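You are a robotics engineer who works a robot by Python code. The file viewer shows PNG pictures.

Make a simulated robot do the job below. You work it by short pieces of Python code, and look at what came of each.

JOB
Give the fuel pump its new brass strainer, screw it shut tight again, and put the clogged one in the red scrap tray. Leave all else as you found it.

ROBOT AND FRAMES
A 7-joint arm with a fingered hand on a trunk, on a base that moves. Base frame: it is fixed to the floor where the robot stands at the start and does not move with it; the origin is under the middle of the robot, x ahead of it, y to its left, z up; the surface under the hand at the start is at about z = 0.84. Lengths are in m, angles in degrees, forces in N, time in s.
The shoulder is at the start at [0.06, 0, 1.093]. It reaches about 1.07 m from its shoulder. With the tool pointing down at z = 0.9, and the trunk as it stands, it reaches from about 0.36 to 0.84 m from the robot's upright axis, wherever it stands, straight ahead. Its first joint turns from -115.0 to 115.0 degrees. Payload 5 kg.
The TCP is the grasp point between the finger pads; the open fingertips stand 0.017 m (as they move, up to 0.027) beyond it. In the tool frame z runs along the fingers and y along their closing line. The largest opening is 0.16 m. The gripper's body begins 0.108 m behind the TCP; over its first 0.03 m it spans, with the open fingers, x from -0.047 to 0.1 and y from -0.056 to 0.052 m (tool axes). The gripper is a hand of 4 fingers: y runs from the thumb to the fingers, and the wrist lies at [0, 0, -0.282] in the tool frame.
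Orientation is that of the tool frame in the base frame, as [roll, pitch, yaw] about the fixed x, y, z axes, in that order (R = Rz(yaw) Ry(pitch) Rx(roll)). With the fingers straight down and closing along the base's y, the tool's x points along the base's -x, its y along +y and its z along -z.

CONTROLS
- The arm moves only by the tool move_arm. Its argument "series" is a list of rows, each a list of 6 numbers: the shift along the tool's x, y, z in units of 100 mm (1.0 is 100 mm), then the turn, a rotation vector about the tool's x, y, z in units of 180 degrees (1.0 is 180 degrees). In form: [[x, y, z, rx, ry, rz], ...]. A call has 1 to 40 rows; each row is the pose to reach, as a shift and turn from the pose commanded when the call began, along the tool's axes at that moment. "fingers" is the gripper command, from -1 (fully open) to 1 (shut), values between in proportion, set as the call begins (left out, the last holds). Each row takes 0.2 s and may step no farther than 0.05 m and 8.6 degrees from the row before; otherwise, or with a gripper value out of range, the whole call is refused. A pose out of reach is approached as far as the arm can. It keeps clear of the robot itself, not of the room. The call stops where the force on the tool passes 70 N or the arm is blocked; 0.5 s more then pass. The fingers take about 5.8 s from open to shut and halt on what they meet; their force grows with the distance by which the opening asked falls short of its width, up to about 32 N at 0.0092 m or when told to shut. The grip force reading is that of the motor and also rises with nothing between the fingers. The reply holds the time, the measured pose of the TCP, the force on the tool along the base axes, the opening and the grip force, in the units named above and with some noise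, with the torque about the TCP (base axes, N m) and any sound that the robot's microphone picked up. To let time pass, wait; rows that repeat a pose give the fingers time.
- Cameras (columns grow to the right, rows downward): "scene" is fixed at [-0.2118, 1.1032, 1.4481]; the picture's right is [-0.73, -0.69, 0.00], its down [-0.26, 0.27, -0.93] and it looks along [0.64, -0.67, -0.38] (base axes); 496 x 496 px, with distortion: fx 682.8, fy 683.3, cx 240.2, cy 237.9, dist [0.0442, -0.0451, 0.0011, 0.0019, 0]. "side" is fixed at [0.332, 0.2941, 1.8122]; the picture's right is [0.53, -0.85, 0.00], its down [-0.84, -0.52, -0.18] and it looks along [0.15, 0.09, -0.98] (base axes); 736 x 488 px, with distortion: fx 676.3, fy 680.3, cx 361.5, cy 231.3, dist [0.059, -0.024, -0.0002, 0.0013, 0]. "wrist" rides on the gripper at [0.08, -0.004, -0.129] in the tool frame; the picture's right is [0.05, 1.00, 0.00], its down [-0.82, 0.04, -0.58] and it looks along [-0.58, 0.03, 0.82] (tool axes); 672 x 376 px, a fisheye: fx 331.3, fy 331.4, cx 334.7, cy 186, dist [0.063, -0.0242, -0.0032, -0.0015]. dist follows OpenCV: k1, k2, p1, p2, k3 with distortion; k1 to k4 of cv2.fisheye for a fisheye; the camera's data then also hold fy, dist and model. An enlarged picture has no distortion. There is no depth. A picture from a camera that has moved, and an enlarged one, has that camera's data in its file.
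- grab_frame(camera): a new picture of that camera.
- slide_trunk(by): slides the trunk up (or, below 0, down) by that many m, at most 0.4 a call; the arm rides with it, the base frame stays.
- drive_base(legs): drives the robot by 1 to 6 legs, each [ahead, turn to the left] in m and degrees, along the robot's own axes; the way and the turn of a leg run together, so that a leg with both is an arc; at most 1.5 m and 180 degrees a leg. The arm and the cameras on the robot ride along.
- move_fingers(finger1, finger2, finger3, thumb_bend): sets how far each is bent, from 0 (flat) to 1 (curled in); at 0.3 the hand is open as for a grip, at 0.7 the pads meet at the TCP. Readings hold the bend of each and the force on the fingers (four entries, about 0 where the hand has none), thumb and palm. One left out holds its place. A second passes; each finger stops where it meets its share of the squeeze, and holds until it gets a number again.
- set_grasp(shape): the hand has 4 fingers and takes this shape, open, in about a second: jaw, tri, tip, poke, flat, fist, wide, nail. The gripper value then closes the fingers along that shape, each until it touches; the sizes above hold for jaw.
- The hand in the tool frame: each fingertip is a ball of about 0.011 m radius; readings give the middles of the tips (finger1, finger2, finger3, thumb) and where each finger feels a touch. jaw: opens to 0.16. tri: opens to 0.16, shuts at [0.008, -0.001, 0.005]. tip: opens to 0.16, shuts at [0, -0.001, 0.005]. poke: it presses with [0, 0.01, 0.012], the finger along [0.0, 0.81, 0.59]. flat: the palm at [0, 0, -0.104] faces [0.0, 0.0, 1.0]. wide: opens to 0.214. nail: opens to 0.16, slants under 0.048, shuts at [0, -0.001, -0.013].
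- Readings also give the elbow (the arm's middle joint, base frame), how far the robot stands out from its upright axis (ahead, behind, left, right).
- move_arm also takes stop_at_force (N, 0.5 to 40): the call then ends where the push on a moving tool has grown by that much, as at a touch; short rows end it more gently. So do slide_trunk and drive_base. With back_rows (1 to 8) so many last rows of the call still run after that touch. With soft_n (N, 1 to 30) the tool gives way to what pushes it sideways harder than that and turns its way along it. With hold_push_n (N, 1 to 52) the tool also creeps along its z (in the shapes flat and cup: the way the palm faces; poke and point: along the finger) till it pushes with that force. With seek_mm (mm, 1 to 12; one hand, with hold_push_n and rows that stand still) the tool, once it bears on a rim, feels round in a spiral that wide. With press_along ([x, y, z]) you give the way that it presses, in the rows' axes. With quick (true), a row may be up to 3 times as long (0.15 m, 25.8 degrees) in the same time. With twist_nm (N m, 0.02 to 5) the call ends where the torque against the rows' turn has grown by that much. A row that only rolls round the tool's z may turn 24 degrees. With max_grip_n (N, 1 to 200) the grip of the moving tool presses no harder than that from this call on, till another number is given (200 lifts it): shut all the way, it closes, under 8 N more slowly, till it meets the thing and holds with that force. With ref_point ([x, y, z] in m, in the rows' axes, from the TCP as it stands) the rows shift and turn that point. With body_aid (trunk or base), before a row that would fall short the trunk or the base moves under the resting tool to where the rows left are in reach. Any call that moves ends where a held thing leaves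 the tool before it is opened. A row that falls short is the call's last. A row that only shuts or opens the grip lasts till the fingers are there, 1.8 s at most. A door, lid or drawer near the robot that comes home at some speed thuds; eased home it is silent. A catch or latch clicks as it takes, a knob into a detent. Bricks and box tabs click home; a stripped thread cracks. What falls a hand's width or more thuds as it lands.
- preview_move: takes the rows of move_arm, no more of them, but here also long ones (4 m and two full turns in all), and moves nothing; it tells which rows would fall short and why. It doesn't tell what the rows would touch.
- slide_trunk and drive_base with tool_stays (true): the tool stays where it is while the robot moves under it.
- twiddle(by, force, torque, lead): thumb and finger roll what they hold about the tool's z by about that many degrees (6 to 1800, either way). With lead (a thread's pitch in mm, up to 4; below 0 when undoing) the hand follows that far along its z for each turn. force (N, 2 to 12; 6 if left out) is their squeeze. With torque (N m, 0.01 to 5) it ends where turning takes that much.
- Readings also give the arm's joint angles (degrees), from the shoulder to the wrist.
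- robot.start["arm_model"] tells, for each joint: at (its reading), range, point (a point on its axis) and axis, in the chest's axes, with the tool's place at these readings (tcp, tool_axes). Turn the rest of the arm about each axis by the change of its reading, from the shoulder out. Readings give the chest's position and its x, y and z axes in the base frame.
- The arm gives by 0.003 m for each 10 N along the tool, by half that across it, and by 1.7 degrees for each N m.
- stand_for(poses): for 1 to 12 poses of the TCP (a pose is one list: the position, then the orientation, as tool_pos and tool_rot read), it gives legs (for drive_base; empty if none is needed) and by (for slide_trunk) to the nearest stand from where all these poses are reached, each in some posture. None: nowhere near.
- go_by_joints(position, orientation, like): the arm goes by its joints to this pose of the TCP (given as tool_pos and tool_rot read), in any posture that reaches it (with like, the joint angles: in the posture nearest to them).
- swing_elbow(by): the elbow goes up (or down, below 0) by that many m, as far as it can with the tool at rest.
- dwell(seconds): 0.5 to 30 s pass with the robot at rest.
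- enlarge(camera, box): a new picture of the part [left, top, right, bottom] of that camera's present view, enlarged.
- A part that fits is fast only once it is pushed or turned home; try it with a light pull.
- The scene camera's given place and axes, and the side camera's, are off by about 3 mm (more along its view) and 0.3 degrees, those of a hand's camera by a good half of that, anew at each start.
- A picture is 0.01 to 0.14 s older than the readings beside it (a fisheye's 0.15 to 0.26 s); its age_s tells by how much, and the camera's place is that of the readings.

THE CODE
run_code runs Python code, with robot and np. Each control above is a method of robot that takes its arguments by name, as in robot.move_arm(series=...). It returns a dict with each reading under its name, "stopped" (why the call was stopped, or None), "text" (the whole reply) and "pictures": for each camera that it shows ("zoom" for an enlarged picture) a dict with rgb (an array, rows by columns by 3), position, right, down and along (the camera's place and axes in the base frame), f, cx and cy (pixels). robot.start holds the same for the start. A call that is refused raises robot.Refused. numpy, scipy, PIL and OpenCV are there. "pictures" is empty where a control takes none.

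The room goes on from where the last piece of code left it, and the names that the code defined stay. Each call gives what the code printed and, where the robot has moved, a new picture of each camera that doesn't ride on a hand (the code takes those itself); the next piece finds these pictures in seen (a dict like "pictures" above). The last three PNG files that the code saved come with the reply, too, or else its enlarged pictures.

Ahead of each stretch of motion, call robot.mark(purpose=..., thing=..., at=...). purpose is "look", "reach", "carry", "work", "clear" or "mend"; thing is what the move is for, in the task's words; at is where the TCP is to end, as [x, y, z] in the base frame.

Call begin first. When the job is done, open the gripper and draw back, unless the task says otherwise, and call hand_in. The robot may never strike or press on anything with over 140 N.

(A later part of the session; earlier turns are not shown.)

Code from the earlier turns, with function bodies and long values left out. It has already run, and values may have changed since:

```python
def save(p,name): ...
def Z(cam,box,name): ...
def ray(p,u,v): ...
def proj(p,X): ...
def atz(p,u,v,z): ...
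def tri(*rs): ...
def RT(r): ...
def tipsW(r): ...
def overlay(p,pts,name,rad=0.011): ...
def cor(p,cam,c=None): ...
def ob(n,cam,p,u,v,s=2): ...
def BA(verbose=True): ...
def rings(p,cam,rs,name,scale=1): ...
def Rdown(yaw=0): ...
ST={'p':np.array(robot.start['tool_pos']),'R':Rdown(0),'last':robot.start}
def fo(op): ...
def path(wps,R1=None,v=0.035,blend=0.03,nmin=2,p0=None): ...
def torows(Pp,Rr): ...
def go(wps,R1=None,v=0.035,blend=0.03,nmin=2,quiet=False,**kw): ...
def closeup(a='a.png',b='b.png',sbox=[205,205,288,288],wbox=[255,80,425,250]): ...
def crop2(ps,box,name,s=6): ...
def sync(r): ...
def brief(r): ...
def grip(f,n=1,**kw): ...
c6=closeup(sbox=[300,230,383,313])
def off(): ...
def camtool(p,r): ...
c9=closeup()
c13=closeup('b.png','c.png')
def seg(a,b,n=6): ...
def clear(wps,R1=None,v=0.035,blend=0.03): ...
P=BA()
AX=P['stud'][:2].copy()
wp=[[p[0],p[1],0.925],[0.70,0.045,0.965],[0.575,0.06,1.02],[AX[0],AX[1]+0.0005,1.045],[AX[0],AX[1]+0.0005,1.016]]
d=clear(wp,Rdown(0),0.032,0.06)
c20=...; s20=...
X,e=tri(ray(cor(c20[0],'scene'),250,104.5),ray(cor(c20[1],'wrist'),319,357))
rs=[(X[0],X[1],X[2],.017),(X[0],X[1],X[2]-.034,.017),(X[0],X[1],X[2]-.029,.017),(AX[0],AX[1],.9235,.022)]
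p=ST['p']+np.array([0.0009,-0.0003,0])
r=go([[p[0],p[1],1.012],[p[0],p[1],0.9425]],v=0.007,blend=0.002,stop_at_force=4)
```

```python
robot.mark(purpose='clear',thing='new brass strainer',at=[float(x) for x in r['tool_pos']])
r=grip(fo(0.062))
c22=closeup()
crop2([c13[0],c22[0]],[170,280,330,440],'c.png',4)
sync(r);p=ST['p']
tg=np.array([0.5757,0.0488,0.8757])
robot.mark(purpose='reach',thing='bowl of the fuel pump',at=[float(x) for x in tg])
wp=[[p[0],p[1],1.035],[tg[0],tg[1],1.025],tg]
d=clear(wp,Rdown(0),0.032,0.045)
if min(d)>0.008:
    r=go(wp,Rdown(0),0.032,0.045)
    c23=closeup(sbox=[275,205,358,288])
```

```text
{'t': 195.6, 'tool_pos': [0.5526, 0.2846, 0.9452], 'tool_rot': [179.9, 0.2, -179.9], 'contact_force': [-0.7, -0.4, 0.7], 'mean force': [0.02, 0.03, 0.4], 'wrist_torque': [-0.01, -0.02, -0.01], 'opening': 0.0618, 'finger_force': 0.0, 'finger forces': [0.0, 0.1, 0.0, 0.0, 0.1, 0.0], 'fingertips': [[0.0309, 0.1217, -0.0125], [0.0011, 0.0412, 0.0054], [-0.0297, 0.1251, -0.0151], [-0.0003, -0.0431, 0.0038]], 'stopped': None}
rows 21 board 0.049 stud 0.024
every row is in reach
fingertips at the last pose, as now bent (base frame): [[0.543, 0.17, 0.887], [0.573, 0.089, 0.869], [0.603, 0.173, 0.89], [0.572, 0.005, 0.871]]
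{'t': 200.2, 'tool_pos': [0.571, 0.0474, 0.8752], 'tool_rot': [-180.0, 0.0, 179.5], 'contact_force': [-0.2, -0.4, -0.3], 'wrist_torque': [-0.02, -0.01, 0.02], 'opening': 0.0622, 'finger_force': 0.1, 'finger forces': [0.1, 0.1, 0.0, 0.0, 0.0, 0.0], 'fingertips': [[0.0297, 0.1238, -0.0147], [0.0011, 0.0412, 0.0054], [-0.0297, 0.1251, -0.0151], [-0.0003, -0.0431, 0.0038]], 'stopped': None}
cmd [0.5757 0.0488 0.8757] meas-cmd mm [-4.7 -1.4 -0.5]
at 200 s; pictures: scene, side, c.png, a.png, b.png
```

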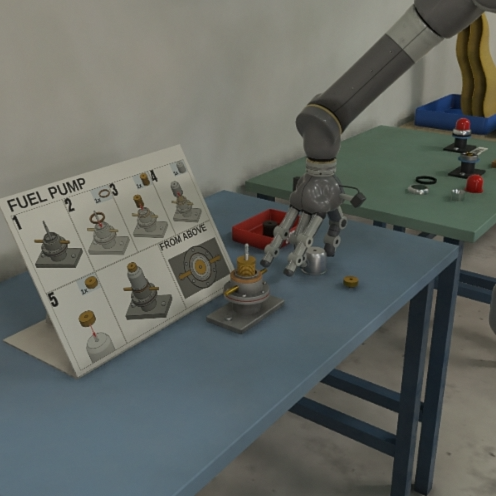

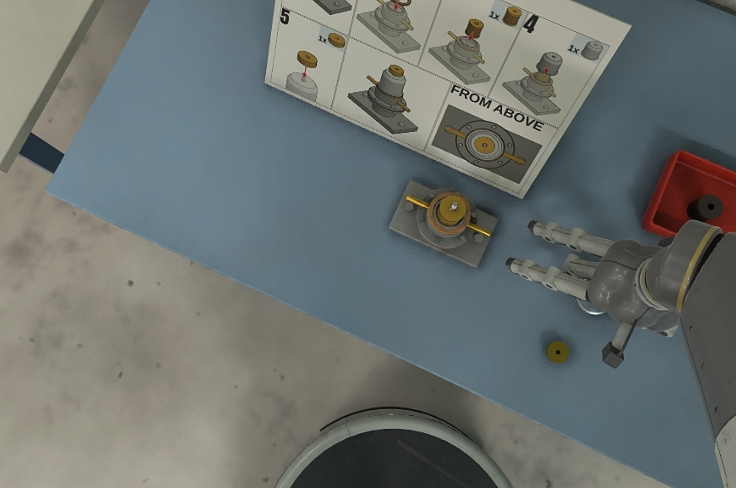

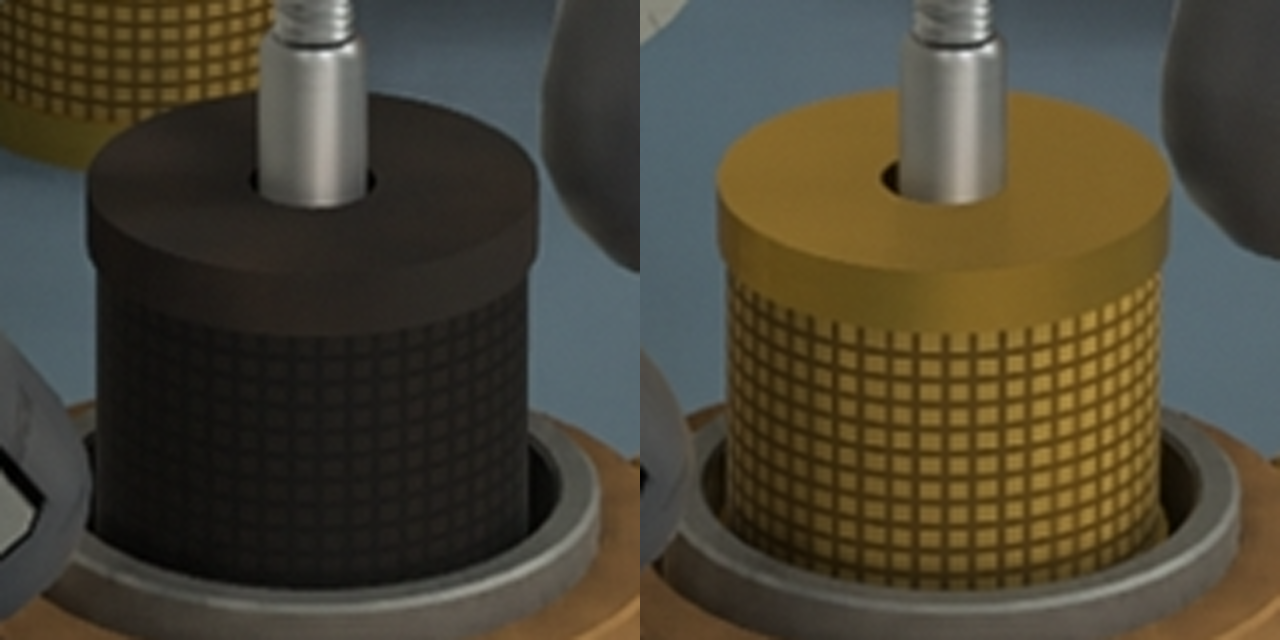

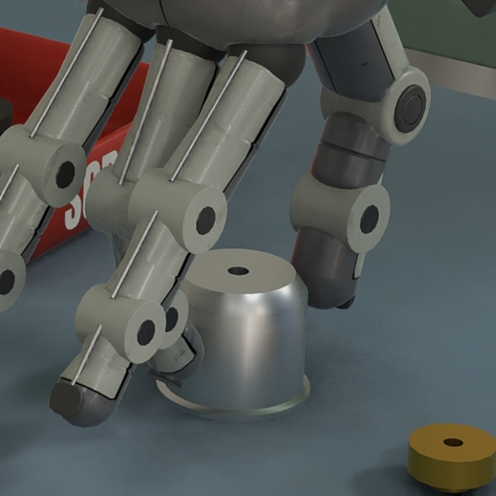

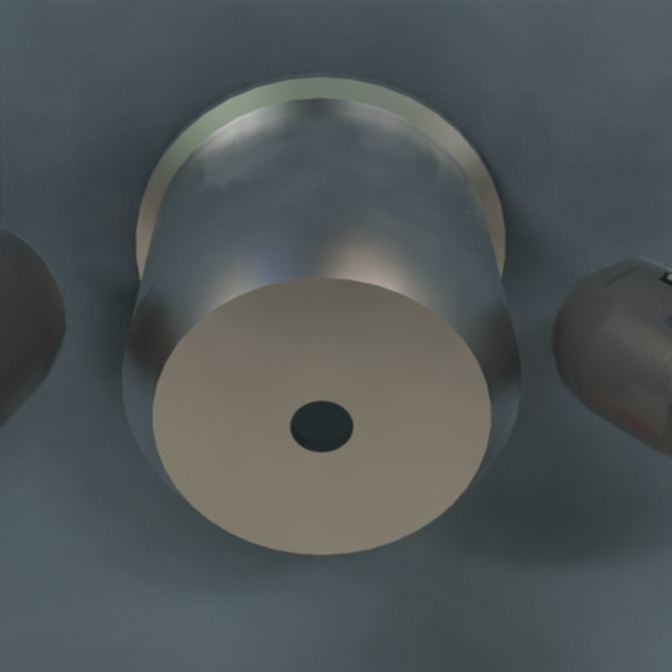

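```python
sync(r)
r=go([[0.5755,0.0486,0.8752]],R1=Rdown(0),nmin=2,fingers=fo(0.054),quiet=True)
print(r['tool_pos'])
if abs(r['tool_pos'][0]-0.5756)<0.0015:
    r=grip(1,max_grip_n=12); r24=r
c24=closeup(sbox=[275,205,358,288])
```

```text
cmd [0.5755 0.0486 0.8752] meas-cmd mm [ 1.3  1.2 -0.5]
[0.5768, 0.0498, 0.8747]
{'t': 202.2, 'tool_pos': [0.5766, 0.0498, 0.8745], 'tool_rot': [-180.0, -0.1, 179.9], 'contact_force': [0.2, -0.4, 0.2], 'mean force': [0.2, 0.08, 0.11], 'wrist_torque': [-0.03, 0.0, -0.03], 'opening': 0.0457, 'finger_force': 11.7, 'finger forces': [0.0, 10.6, 0.0, 0.0, 10.6, 0.0], 'fingertips': [[0.0302, 0.1129, -0.0051], [0.0, 0.0331, 0.0064], [-0.0298, 0.113, -0.0056], [-0.0001, -0.0359, 0.0041]], 'touch': [None, [0.0013, 0.0251, 0.006], None, [-0.0004, -0.026, 0.0039]], 'stopped': None}
at 202 s; pictures: scene, side, a.png, b.png
```

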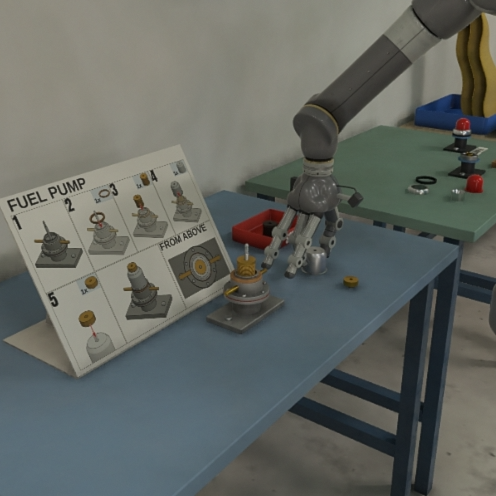

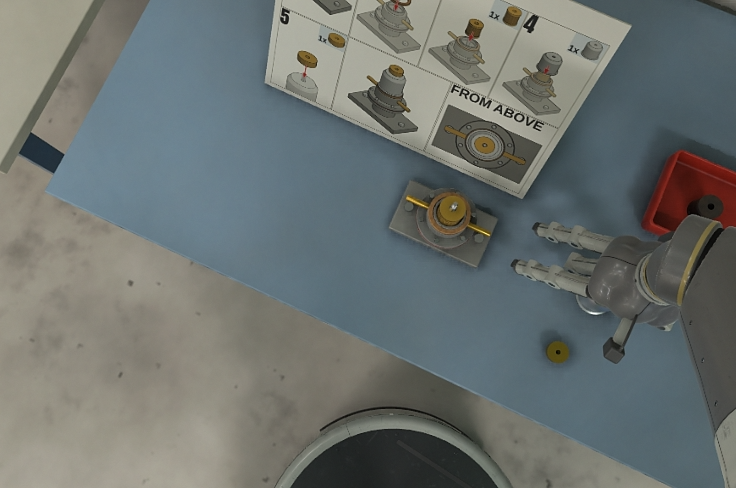

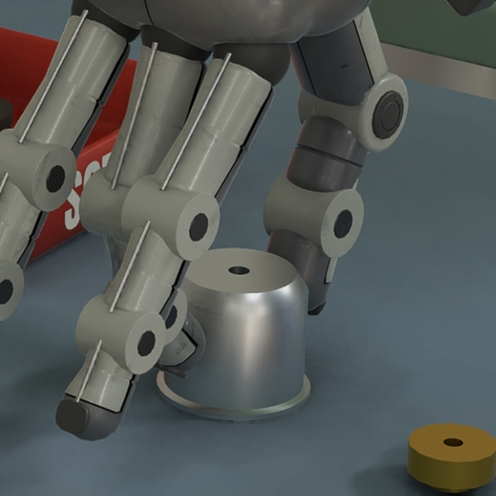

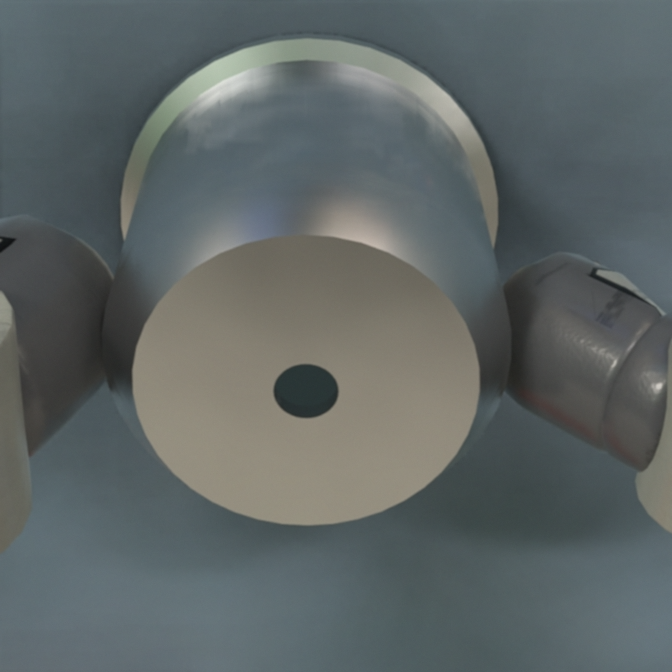

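```python
sync(r);p=ST['p']
tg=np.array([AX[0]+0.0008,AX[1]+0.0015,0.988])
robot.mark(purpose='carry',thing='bowl of the fuel pump',at=[float(tg[0]),float(tg[1]),0.954])
wp=[[p[0],p[1],1.04],[tg[0],tg[1],1.055],tg]
d=clear(wp,Rdown(0),0.03,0.04)
r=go(wp,Rdown(0),0.03,0.04,quiet=True)
r=robot.dwell(seconds=0.5);brief(r);ST['last']=r; r25=r
c25=closeup()
s25=Z('side',[387,172,510,254],'c.png')
```

```text
rows 22 board 0.048 stud 0.023
every row is in reach
fingertips at the last pose, as now bent (base frame): [[0.519, 0.398, 0.993], [0.549, 0.318, 0.982], [0.579, 0.398, 0.993], [0.55, 0.249, 0.984]]
cmd [0.5507 0.2855 0.988 ] meas-cmd mm [-1.  -1.7  0.2]
{'t': 207.5, 'tool_pos': [0.5495, 0.2839, 0.9884], 'tool_rot': [179.8, 0.2, -179.5], 'contact_force': [-0.2, 0.0, -0.4], 'mean force': [-0.2, 0.28, -0.54], 'wrist_torque': [0.02, 0.0, 0.02], 'opening': 0.0457, 'finger_force': 11.6, 'finger forces': [0.0, 11.1, 0.0, 0.0, 11.0, 0.0], 'fingertips': [[0.0297, 0.0947, 0.0038], [-0.0002, 0.0312, 0.0062], [-0.0301, 0.094, 0.0045], [-0.0001, -0.0359, 0.0041]], 'touch': [None, [0.0015, 0.0253, 0.0059], None, [-0.0005, -0.0268, 0.0042]], 'stopped': None}
at 208 s; pictures: scene, side, a.png, b.png, c.png
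```

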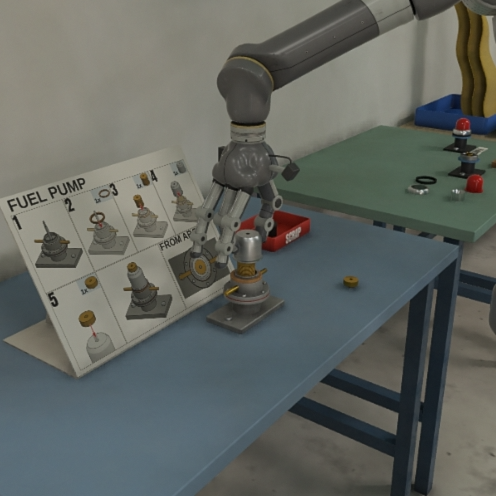

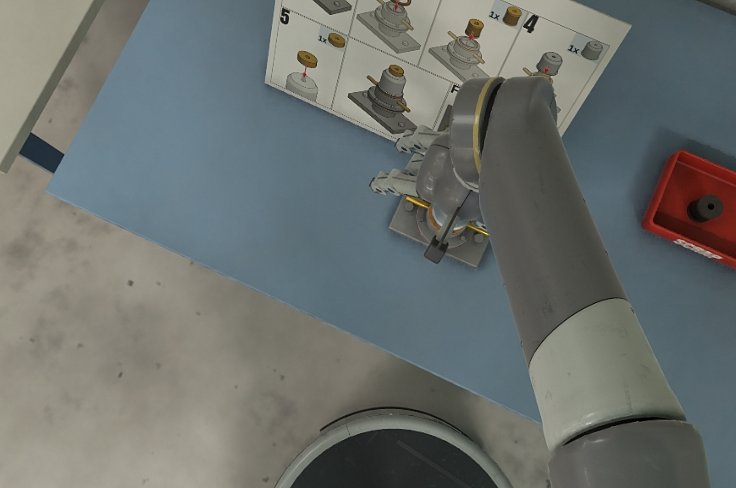

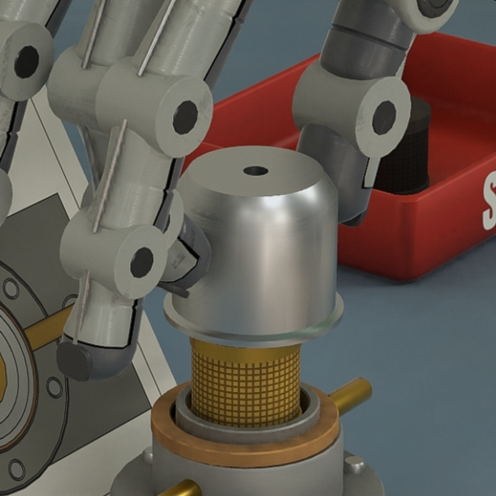

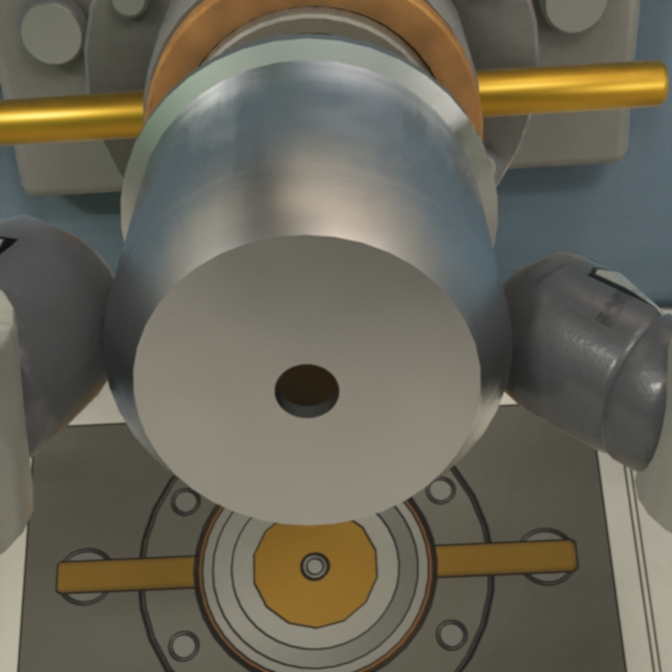

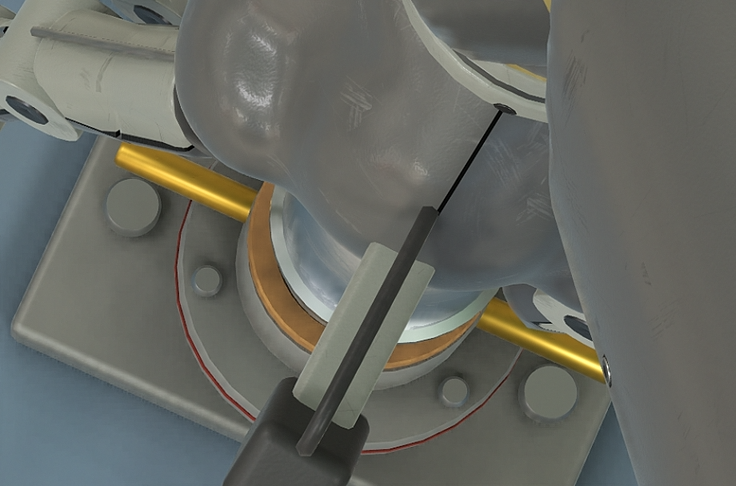

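```python
X,e=tri(ray(cor(c25[0],'scene'),256,170.5),ray(cor(c25[1],'wrist'),307,391));print(X,e,'offset mm',(X[:2]-AX)*1000)
print('ref c9',tri(ray(cor(c9[0],'scene'),246,275),ray(cor(c9[1],'wrist'),304,399)),tri(ray(cor(c9[0],'scene'),248,233),ray(cor(c9[1],'wrist'),303.5,464)))
print('b1',proj(cor(c25[1],'wrist'),P['b1']))
rs=[(X[0],X[1],X[2],.0195),(X[0],X[1],X[2]-.0455,.027),(AX[0],AX[1],.9235,.022)]
rings(c25[0],'scene',rs,'a.png',2);rings(c25[1],'wrist',rs,'b.png',1.5);rings(s25,'side',rs,'c.png',1.5)
```

```text
[0.5479 0.2831 0.9987] [0.0001, 0.0001] offset mm [-1.9841 -0.9567]
ref c9 (array([0.5503, 0.2846, 0.9648]), [0.0002, 0.0002]) (array([0.5494, 0.2846, 0.9786]), [0.0001, 0.0001])
b1 [[51.5842 29.6849]]
at 208 s; pictures: a.png, b.png, c.png
```

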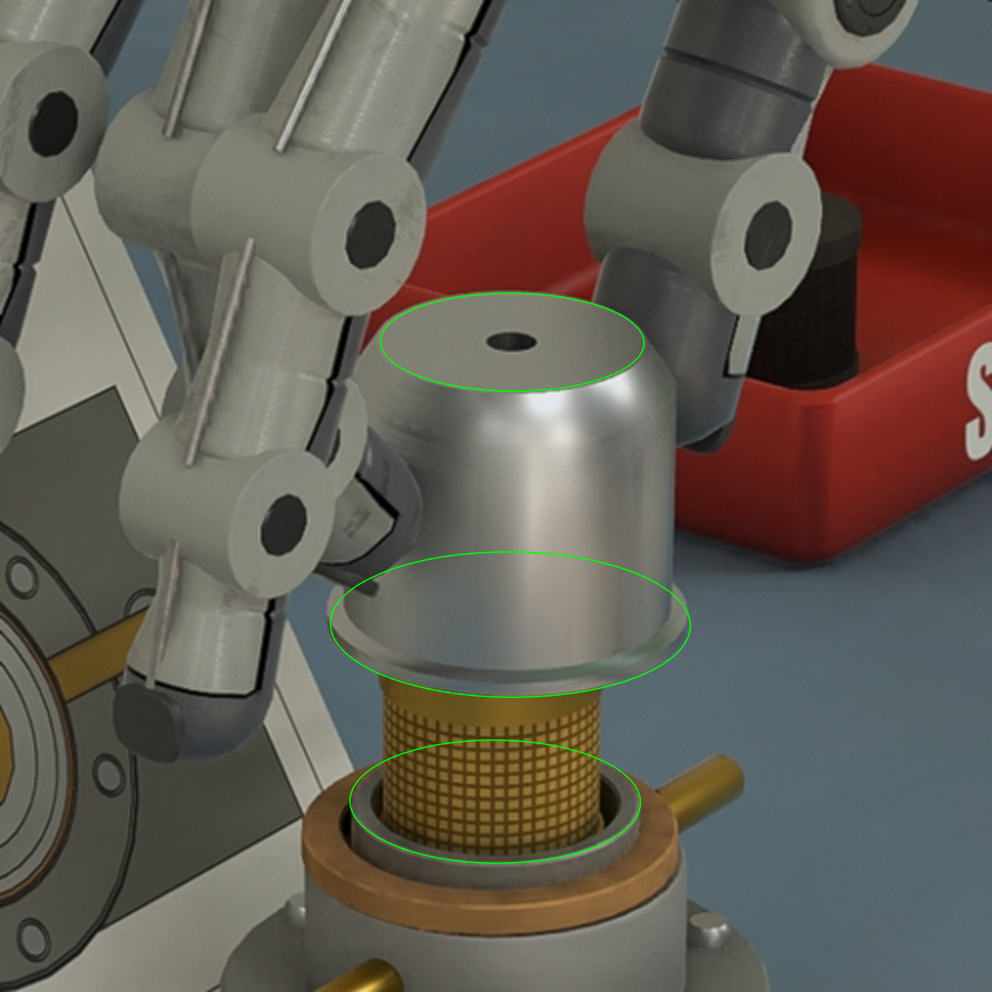

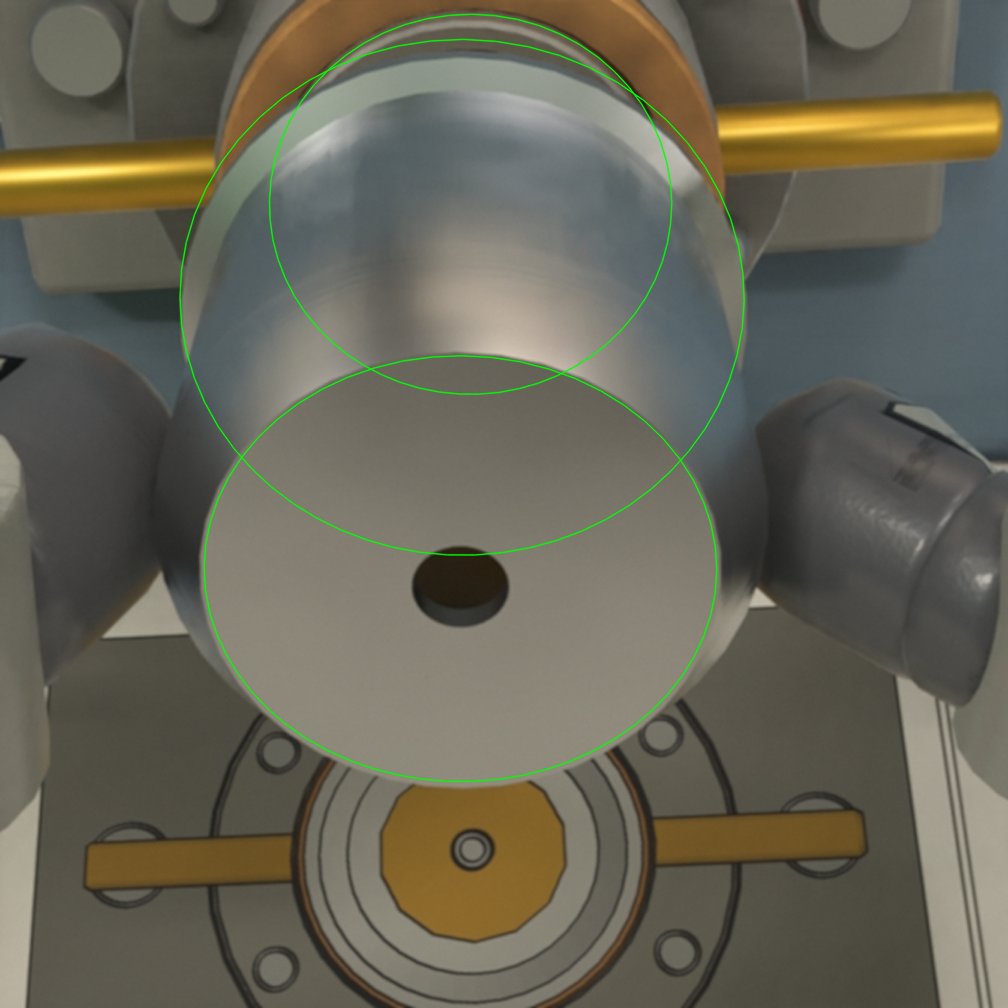

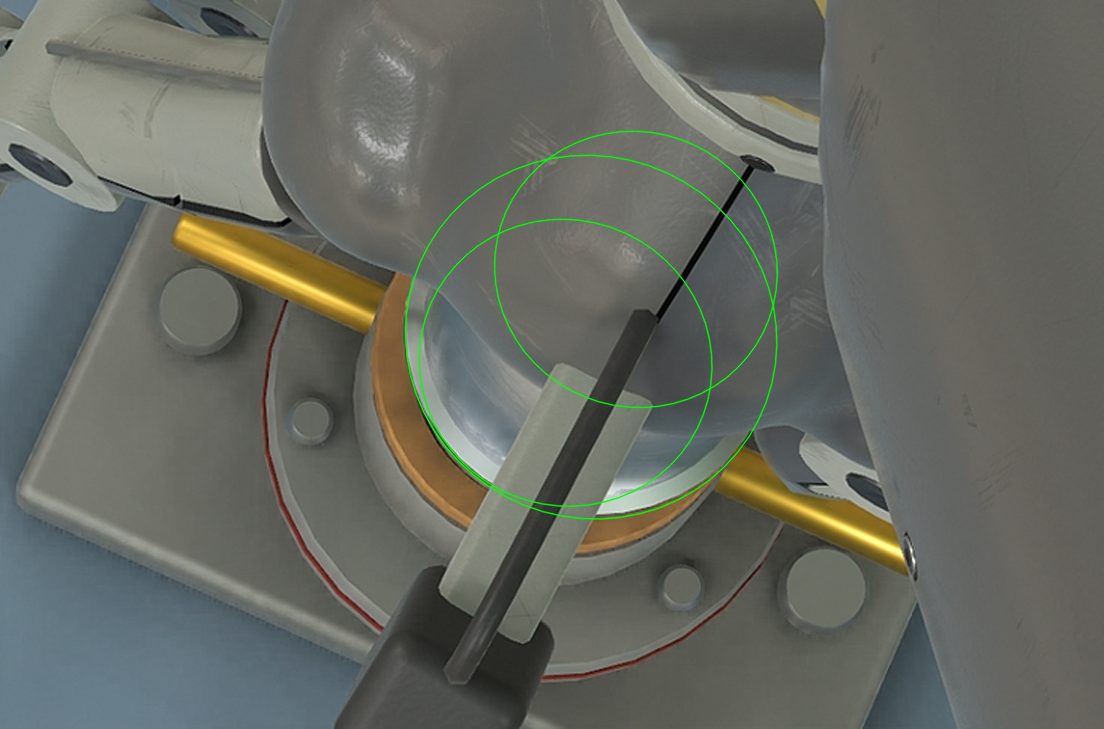

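```python
want=np.array(r25['tool_pos'][:2])+np.array([0.0018,0.0011])
p=ST['p']+np.array([0.0012,0.0009,0])
r=go([[p[0],p[1],0.9745]],nmin=3,quiet=True)
err=want-np.array(r['tool_pos'][:2]);print(r['tool_pos'],'err',err*1000)
if np.linalg.norm(err)<0.0018:
    p=ST['p']+np.array([err[0]*.6,err[1]*.6,0])
    r=go([[p[0],p[1],0.973],[p[0],p[1],0.950]],v=0.004,blend=0.001,stop_at_force=4)
c26=closeup()
```

```text
cmd [0.5519 0.2864 0.9745] meas-cmd mm [-2.4 -1.  -1. ]
[0.5495, 0.2854, 0.9735] err [ 1.8 -0.4]
at 209 s; pictures: scene, side, a.png, b.png
```

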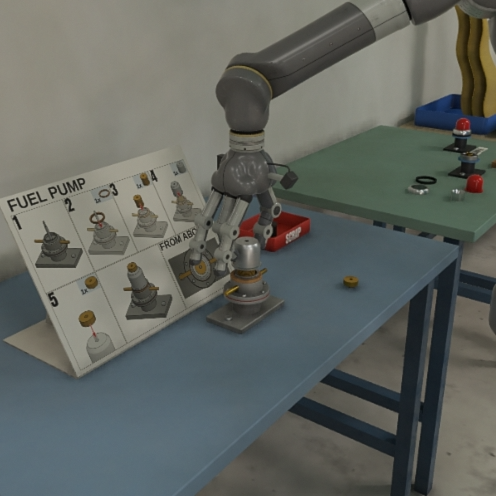

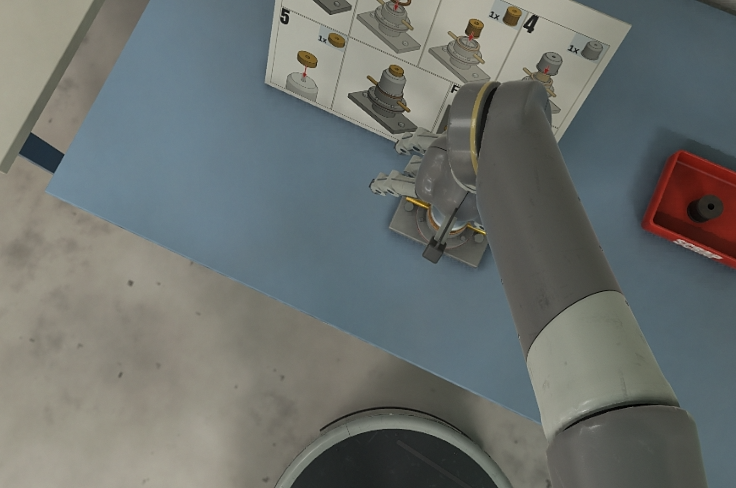

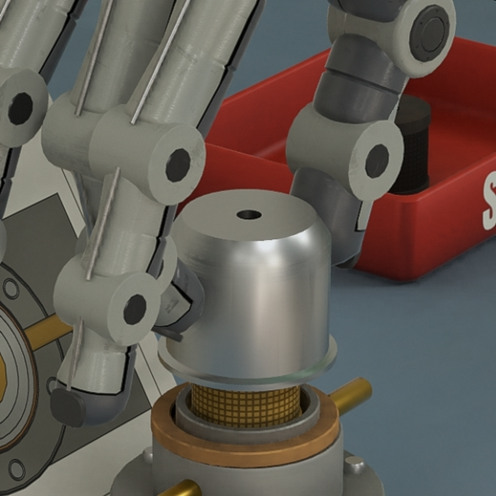

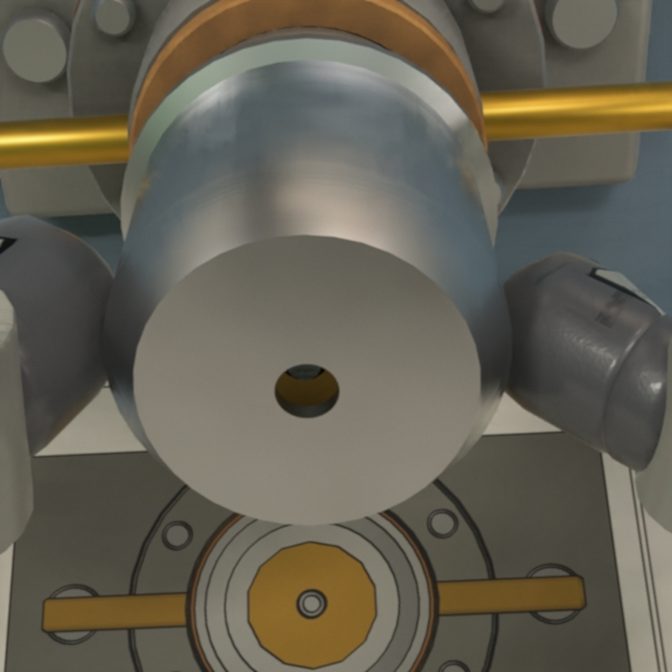

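```python
p=ST['p']+np.array([0.0006,-0.0002,0])
r=go([[p[0],p[1],0.973],[p[0],p[1],0.950]],v=0.004,blend=0.001,stop_at_force=4)
c27=closeup()
crop2([c9[0],c27[0]],[140,220,360,480],'c.png',3)
```

```text
{'t': 211.1, 'tool_pos': [0.5523, 0.2853, 0.9545], 'tool_rot': [179.8, 0.2, -179.5], 'contact_force': [0.4, -0.5, 1.0], 'wrist_torque': [0.0, -0.03, 0.01], 'opening': 0.0455, 'finger_force': 12.2, 'finger forces': [0.0, 11.6, 0.0, 0.0, 12.2, 0.0], 'fingertips': [[0.0297, 0.0947, 0.0038], [-0.0001, 0.0327, 0.006], [-0.0301, 0.094, 0.0045], [-0.0001, -0.0359, 0.0041]], 'touch': [None, [0.0003, 0.025, 0.0059], None, [-0.0006, -0.0255, 0.0034]], 'stopped': "stopped in row 10: the force on the tool changed by as much as was asked; the commanded pose now lies on the row's line, as far along as the tool got"}
  >> stopped in row 10: the force on the tool changed by as much as was asked; the commanded pose now lies on the row's line, as far along as the tool got
cmd [0.5523 0.2853 0.9545] meas-cmd mm [0. 0. 0.]
at 211 s; pictures: scene, side, a.png, b.png, c.png
```

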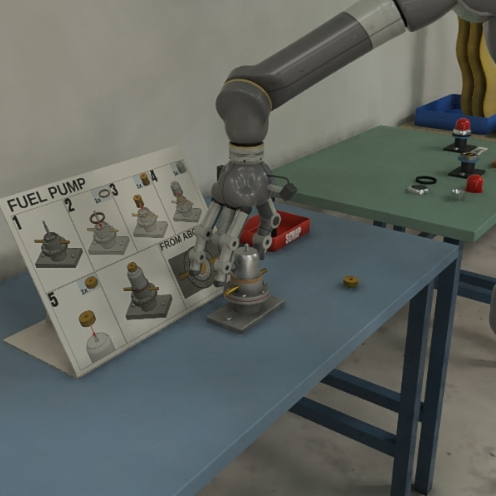

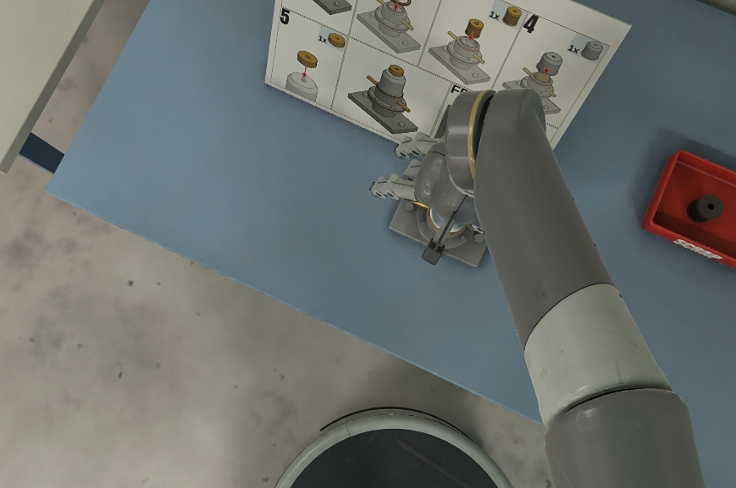

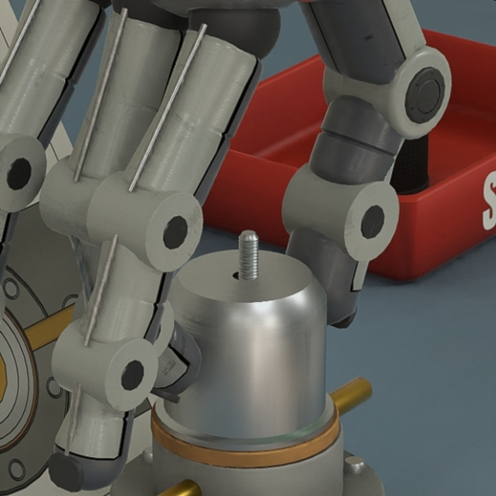

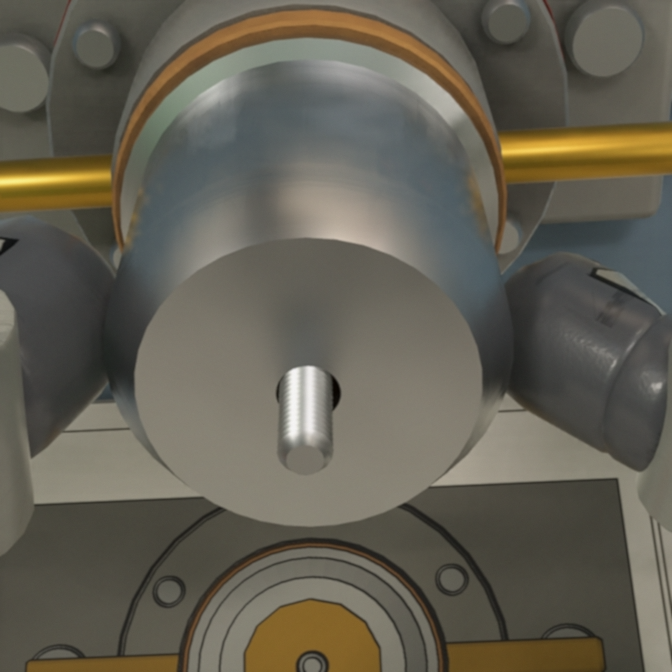

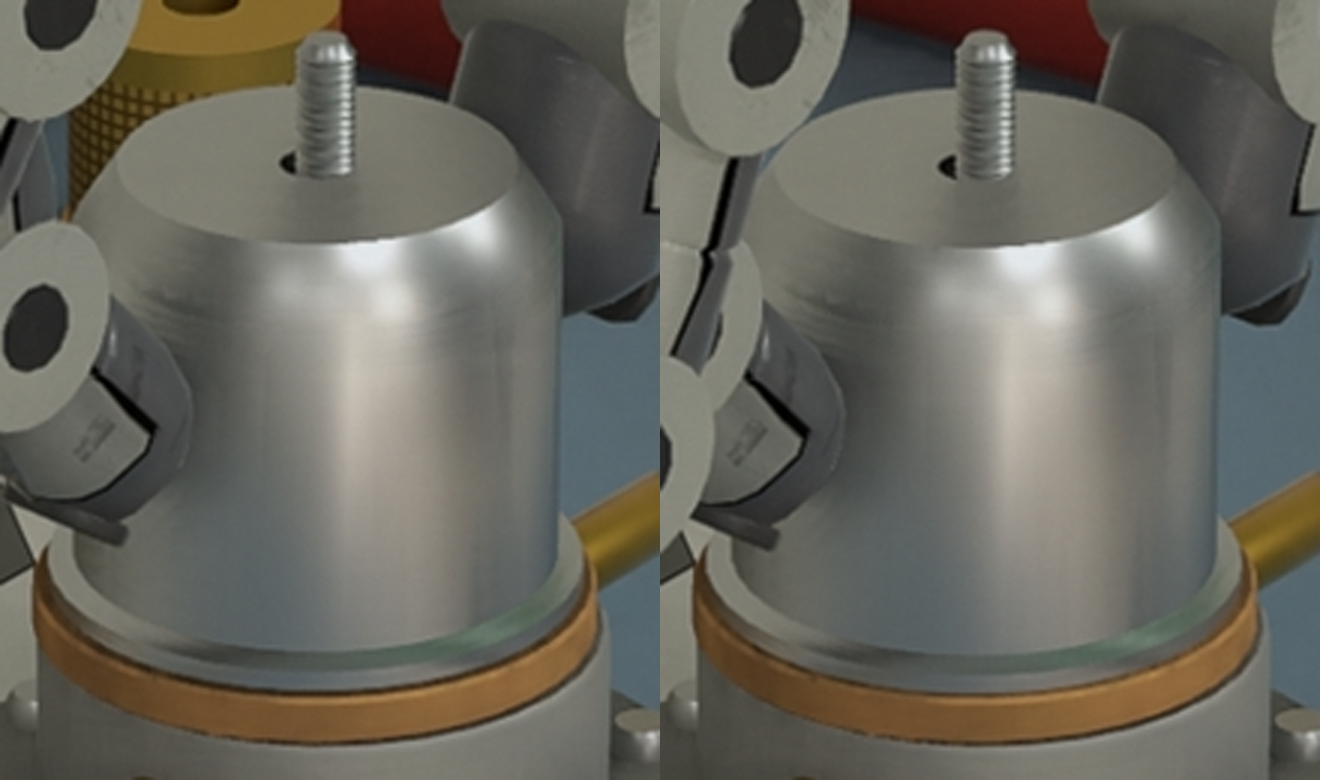

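```python
robot.mark(purpose='clear',thing='bowl of the fuel pump',at=[float(x) for x in r['tool_pos']])
r=grip(fo(0.062))
sync(r);p=ST['p']
NT=P['nutT']
tg=np.array([NT[0]+0.001,NT[1]+0.001,0.868])
robot.mark(purpose='reach',thing='brass nut of the fuel pump',at=[float(NT[0]),float(NT[1]),0.857])
wp=[[p[0],p[1],1.035],[tg[0],tg[1],1.025],tg]
d=clear(wp,Rdown(0),0.032,0.045)
if min(d)>0.008:
    r=go(wp,Rdown(0),0.032,0.045)
    r=grip(fo(0.040))
    c28=closeup(sbox=[300,230,383,313])
save(c6[1],'c.png')
```

```text
{'t': 212.6, 'tool_pos': [0.5525, 0.2855, 0.954], 'tool_rot': [179.8, 0.2, -179.5], 'contact_force': [-0.8, -0.3, 0.0], 'mean force': [-0.15, -0.06, 0.45], 'wrist_torque': [0.02, -0.01, 0.0], 'opening': 0.0616, 'finger_force': 0.1, 'finger forces': [0.1, 0.1, 0.0, 0.0, 0.0, 0.0], 'fingertips': [[0.0299, 0.1229, -0.0139], [0.001, 0.0408, 0.0062], [-0.0305, 0.1233, -0.0138], [-0.0001, -0.0439, 0.0037]], 'stopped': None}
rows 21 board 0.075 stud 0.023
every row is in reach
fingertips at the last pose, as now bent (base frame): [[0.446, 0.181, 0.882], [0.475, 0.098, 0.862], [0.506, 0.18, 0.882], [0.475, 0.013, 0.864]]
{'t': 217.1, 'tool_pos': [0.4748, 0.0588, 0.8684], 'tool_rot': [-179.9, -0.1, -180.0], 'contact_force': [1.1, 0.2, 0.0], 'wrist_torque': [-0.02, 0.01, 0.01], 'opening': 0.0615, 'finger_force': 0.1, 'finger forces': [0.0, 0.1, 0.1, 0.1, 0.1, 0.0], 'fingertips': [[0.0296, 0.1248, -0.0152], [0.001, 0.0408, 0.0062], [-0.0304, 0.1247, -0.0154], [-0.0001, -0.0439, 0.0037]], 'stopped': None}
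cmd [0.4773 0.0574 0.868 ] meas-cmd mm [-2.5  1.4  0.4]
{'t': 218.5, 'tool_pos': [0.4747, 0.0587, 0.8687], 'tool_rot': [-179.9, -0.1, -180.0], 'contact_force': [-0.1, -0.3, 0.0], 'mean force': [0.19, 0.19, -0.04], 'wrist_torque': [-0.01, 0.03, 0.02], 'opening': 0.0402, 'finger_force': 0.0, 'finger forces': [0.0, 0.0, 0.0, 0.0, 0.0, 0.0], 'fingertips': [[0.0307, 0.1197, -0.011], [0.0001, 0.0295, 0.0064], [-0.0302, 0.1249, -0.0149], [0.0004, -0.0318, 0.0025]], 'stopped': None}
at 219 s; pictures: scene, side, a.png, b.png, c.png
```

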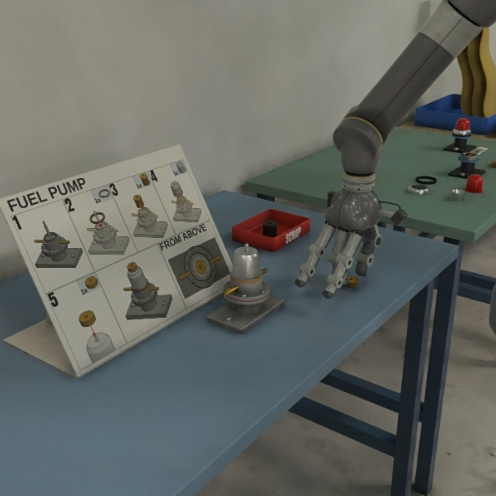

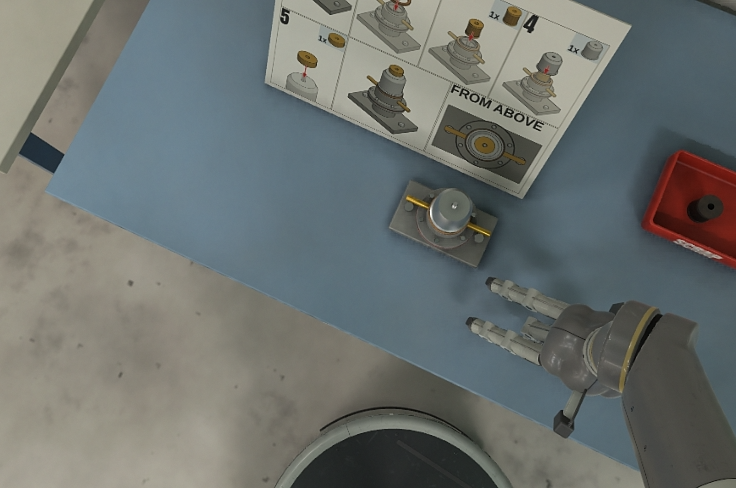

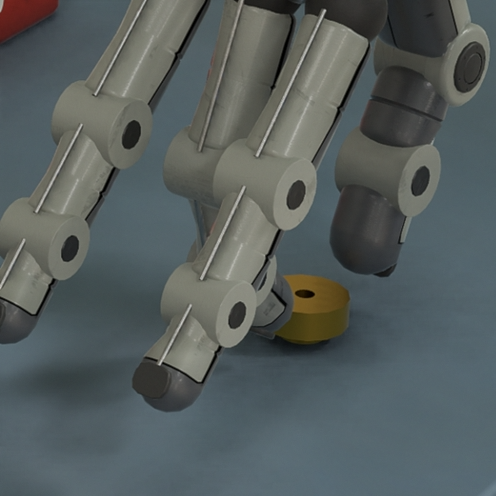

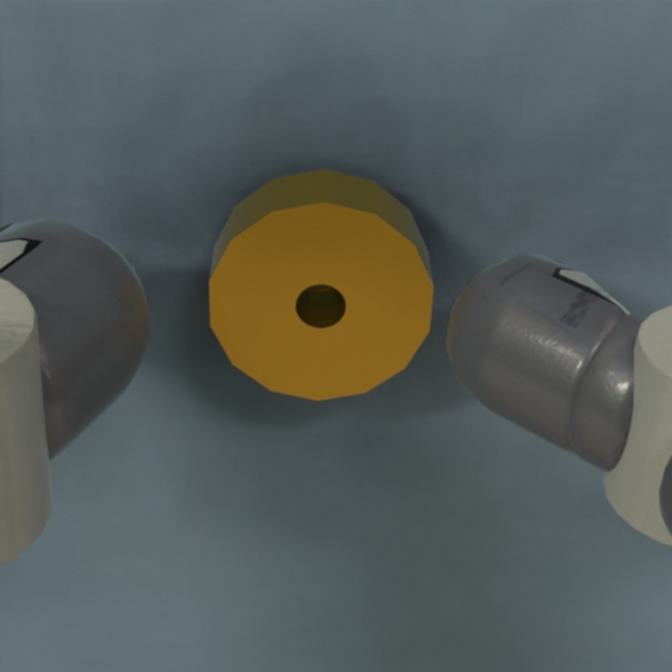

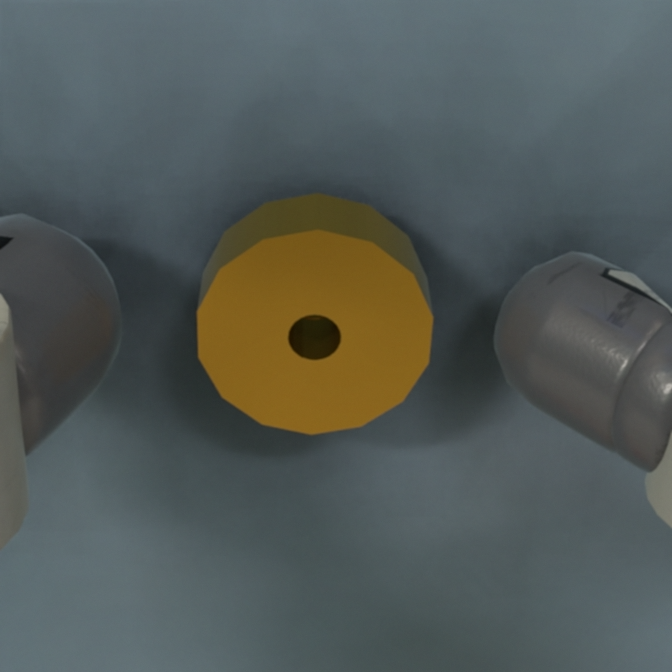

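```python
X,e=tri(ray(cor(c28[0],'scene'),304.5,293),ray(cor(c28[1],'wrist'),321,306));print(X,e)
Xw=atz(cor(c28[1],'wrist'),321,306,0.8549);print(Xw,'rel TCP mm',(Xw-r['tool_pos'])*1000)
print(camtool(c28[1],r))
print('c6 rel',(atz(cor(c6[1],'wrist'),314.5,337.5,0.8549)-[0.4755,0.0592,0.8575])*1000)
```

```text
[0.4761 0.0573 0.8557] [0.0005, 0.0005]
[0.4772 0.0574 0.8549] rel TCP mm [  2.4898  -1.2527 -13.8   ]
(array([ 0.0791, -0.0059, -0.1274]), array([-0.5772,  0.0302,  0.816 ]), array([0.054 , 0.9985, 0.0013]))
c6 rel [ 2.1479 -0.4778 -2.6   ]
at 219 s; pictures: none, as the robot has not moved
```

```python
def tcpc(p,R): return p['position']-R@np.array([0.0802,-0.004,-0.1285])
a=atz(cor(c6[1],'wrist'),314.5,337.5,0.8555)-tcpc(c6[1],Rdown(0))
b=atz(cor(c28[1],'wrist'),321,306,0.8555)-tcpc(c28[1],Rdown(0))
print(a*1000,b*1000,tcpc(c6[1],Rdown(0)),tcpc(c28[1],Rdown(0)))
dx=float(np.clip(b[0]-0.5*a[0],-0.002,0.002))
p=ST['p']+np.array([dx*0.8,0.0012,0])
r=go([[p[0],p[1],0.866],[p[0],p[1],0.8535]],nmin=9,blend=0.001,stop_at_force=2.5)
c29=closeup(sbox=[300,230,383,313])
```

```text
[ 0.079   0.1005 -2.    ] [  0.8441   0.4258 -12.2   ] [0.4772 0.0586 0.8575] [0.476  0.057  0.8677]
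{'t': 220.5, 'tool_pos': [0.4755, 0.0584, 0.859], 'tool_rot': [-179.9, -0.1, -180.0], 'contact_force': [0.1, -1.1, 0.8], 'wrist_torque': [0.0, -0.02, 0.01], 'opening': 0.041, 'finger_force': 0.2, 'finger forces': [0.2, 0.5, 0.0, 0.0, 0.1, 0.0], 'fingertips': [[0.0298, 0.1223, -0.013], [0.0002, 0.0297, 0.0062], [-0.0302, 0.1249, -0.0149], [-0.0005, -0.0321, 0.0039]], 'touch': [None, [-0.0013, 0.0286, 0.0182], None, None], 'stopped': "stopped in row 7: the force on the tool changed by as much as was asked; the commanded pose now lies on the row's line, as far along as the tool got"}
  >> stopped in row 7: the force on the tool changed by as much as was asked; the commanded pose now lies on the row's line, as far along as the tool got
cmd [0.4755 0.0584 0.859 ] meas-cmd mm [0. 0. 0.]
at 220 s; pictures: scene, side, a.png, b.png
```

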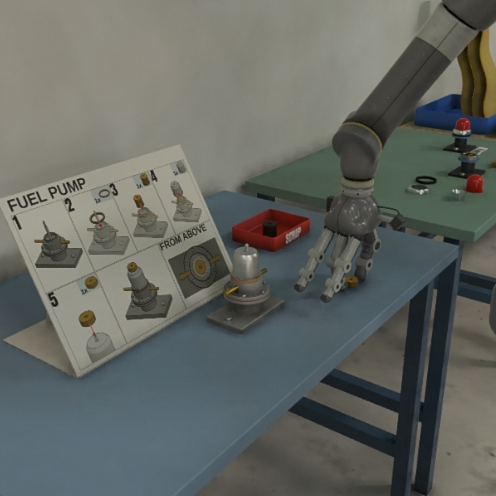

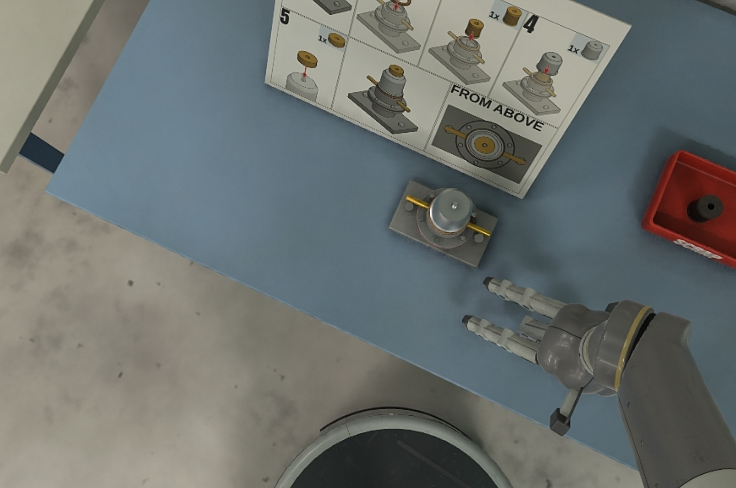

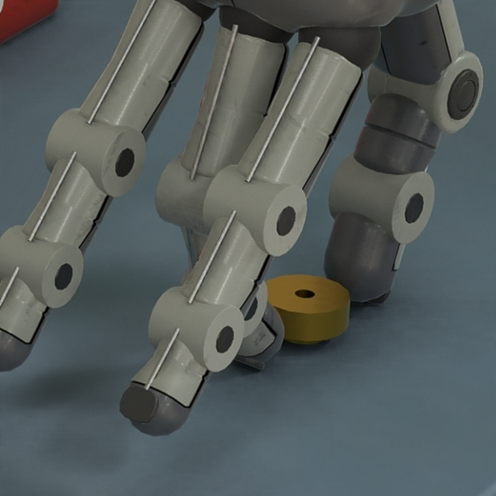

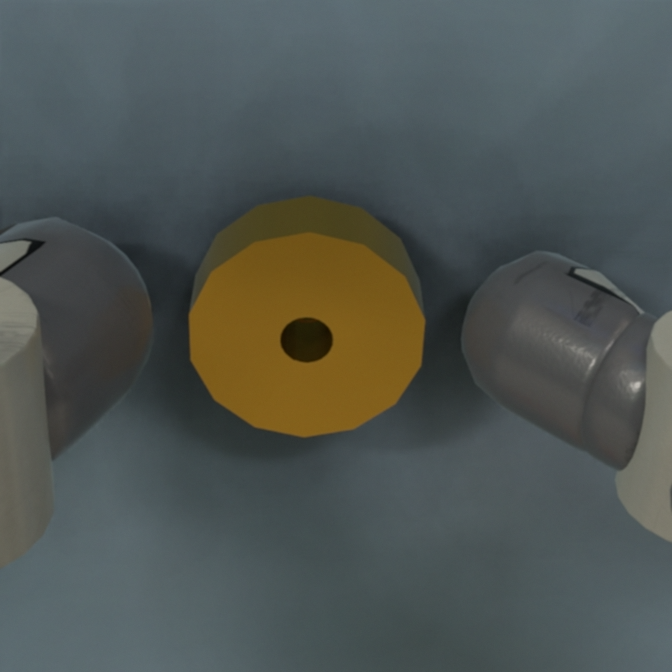

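```python
r=grip(1,max_grip_n=8); r30=r
c30=closeup(sbox=[300,230,383,313])
```

```text
{'t': 222.2, 'tool_pos': [0.4755, 0.0583, 0.859], 'tool_rot': [-179.8, -0.1, -180.0], 'contact_force': [0.1, 0.5, 1.0], 'mean force': [-0.02, 0.0, 0.56], 'wrist_torque': [-0.02, -0.01, 0.01], 'opening': 0.0249, 'finger_force': 7.7, 'finger forces': [0.0, 6.0, 0.0, 0.0, 6.8, 0.0], 'fingertips': [[0.0302, 0.1066, -0.0008], [-0.0001, 0.0207, 0.0055], [-0.0301, 0.1114, -0.0041], [0.0003, -0.0255, 0.0039]], 'touch': [None, [0.0, 0.0132, 0.0052], None, [-0.0003, -0.0163, 0.0055]], 'stopped': None}
at 222 s; pictures: scene, side, a.png, b.png
```

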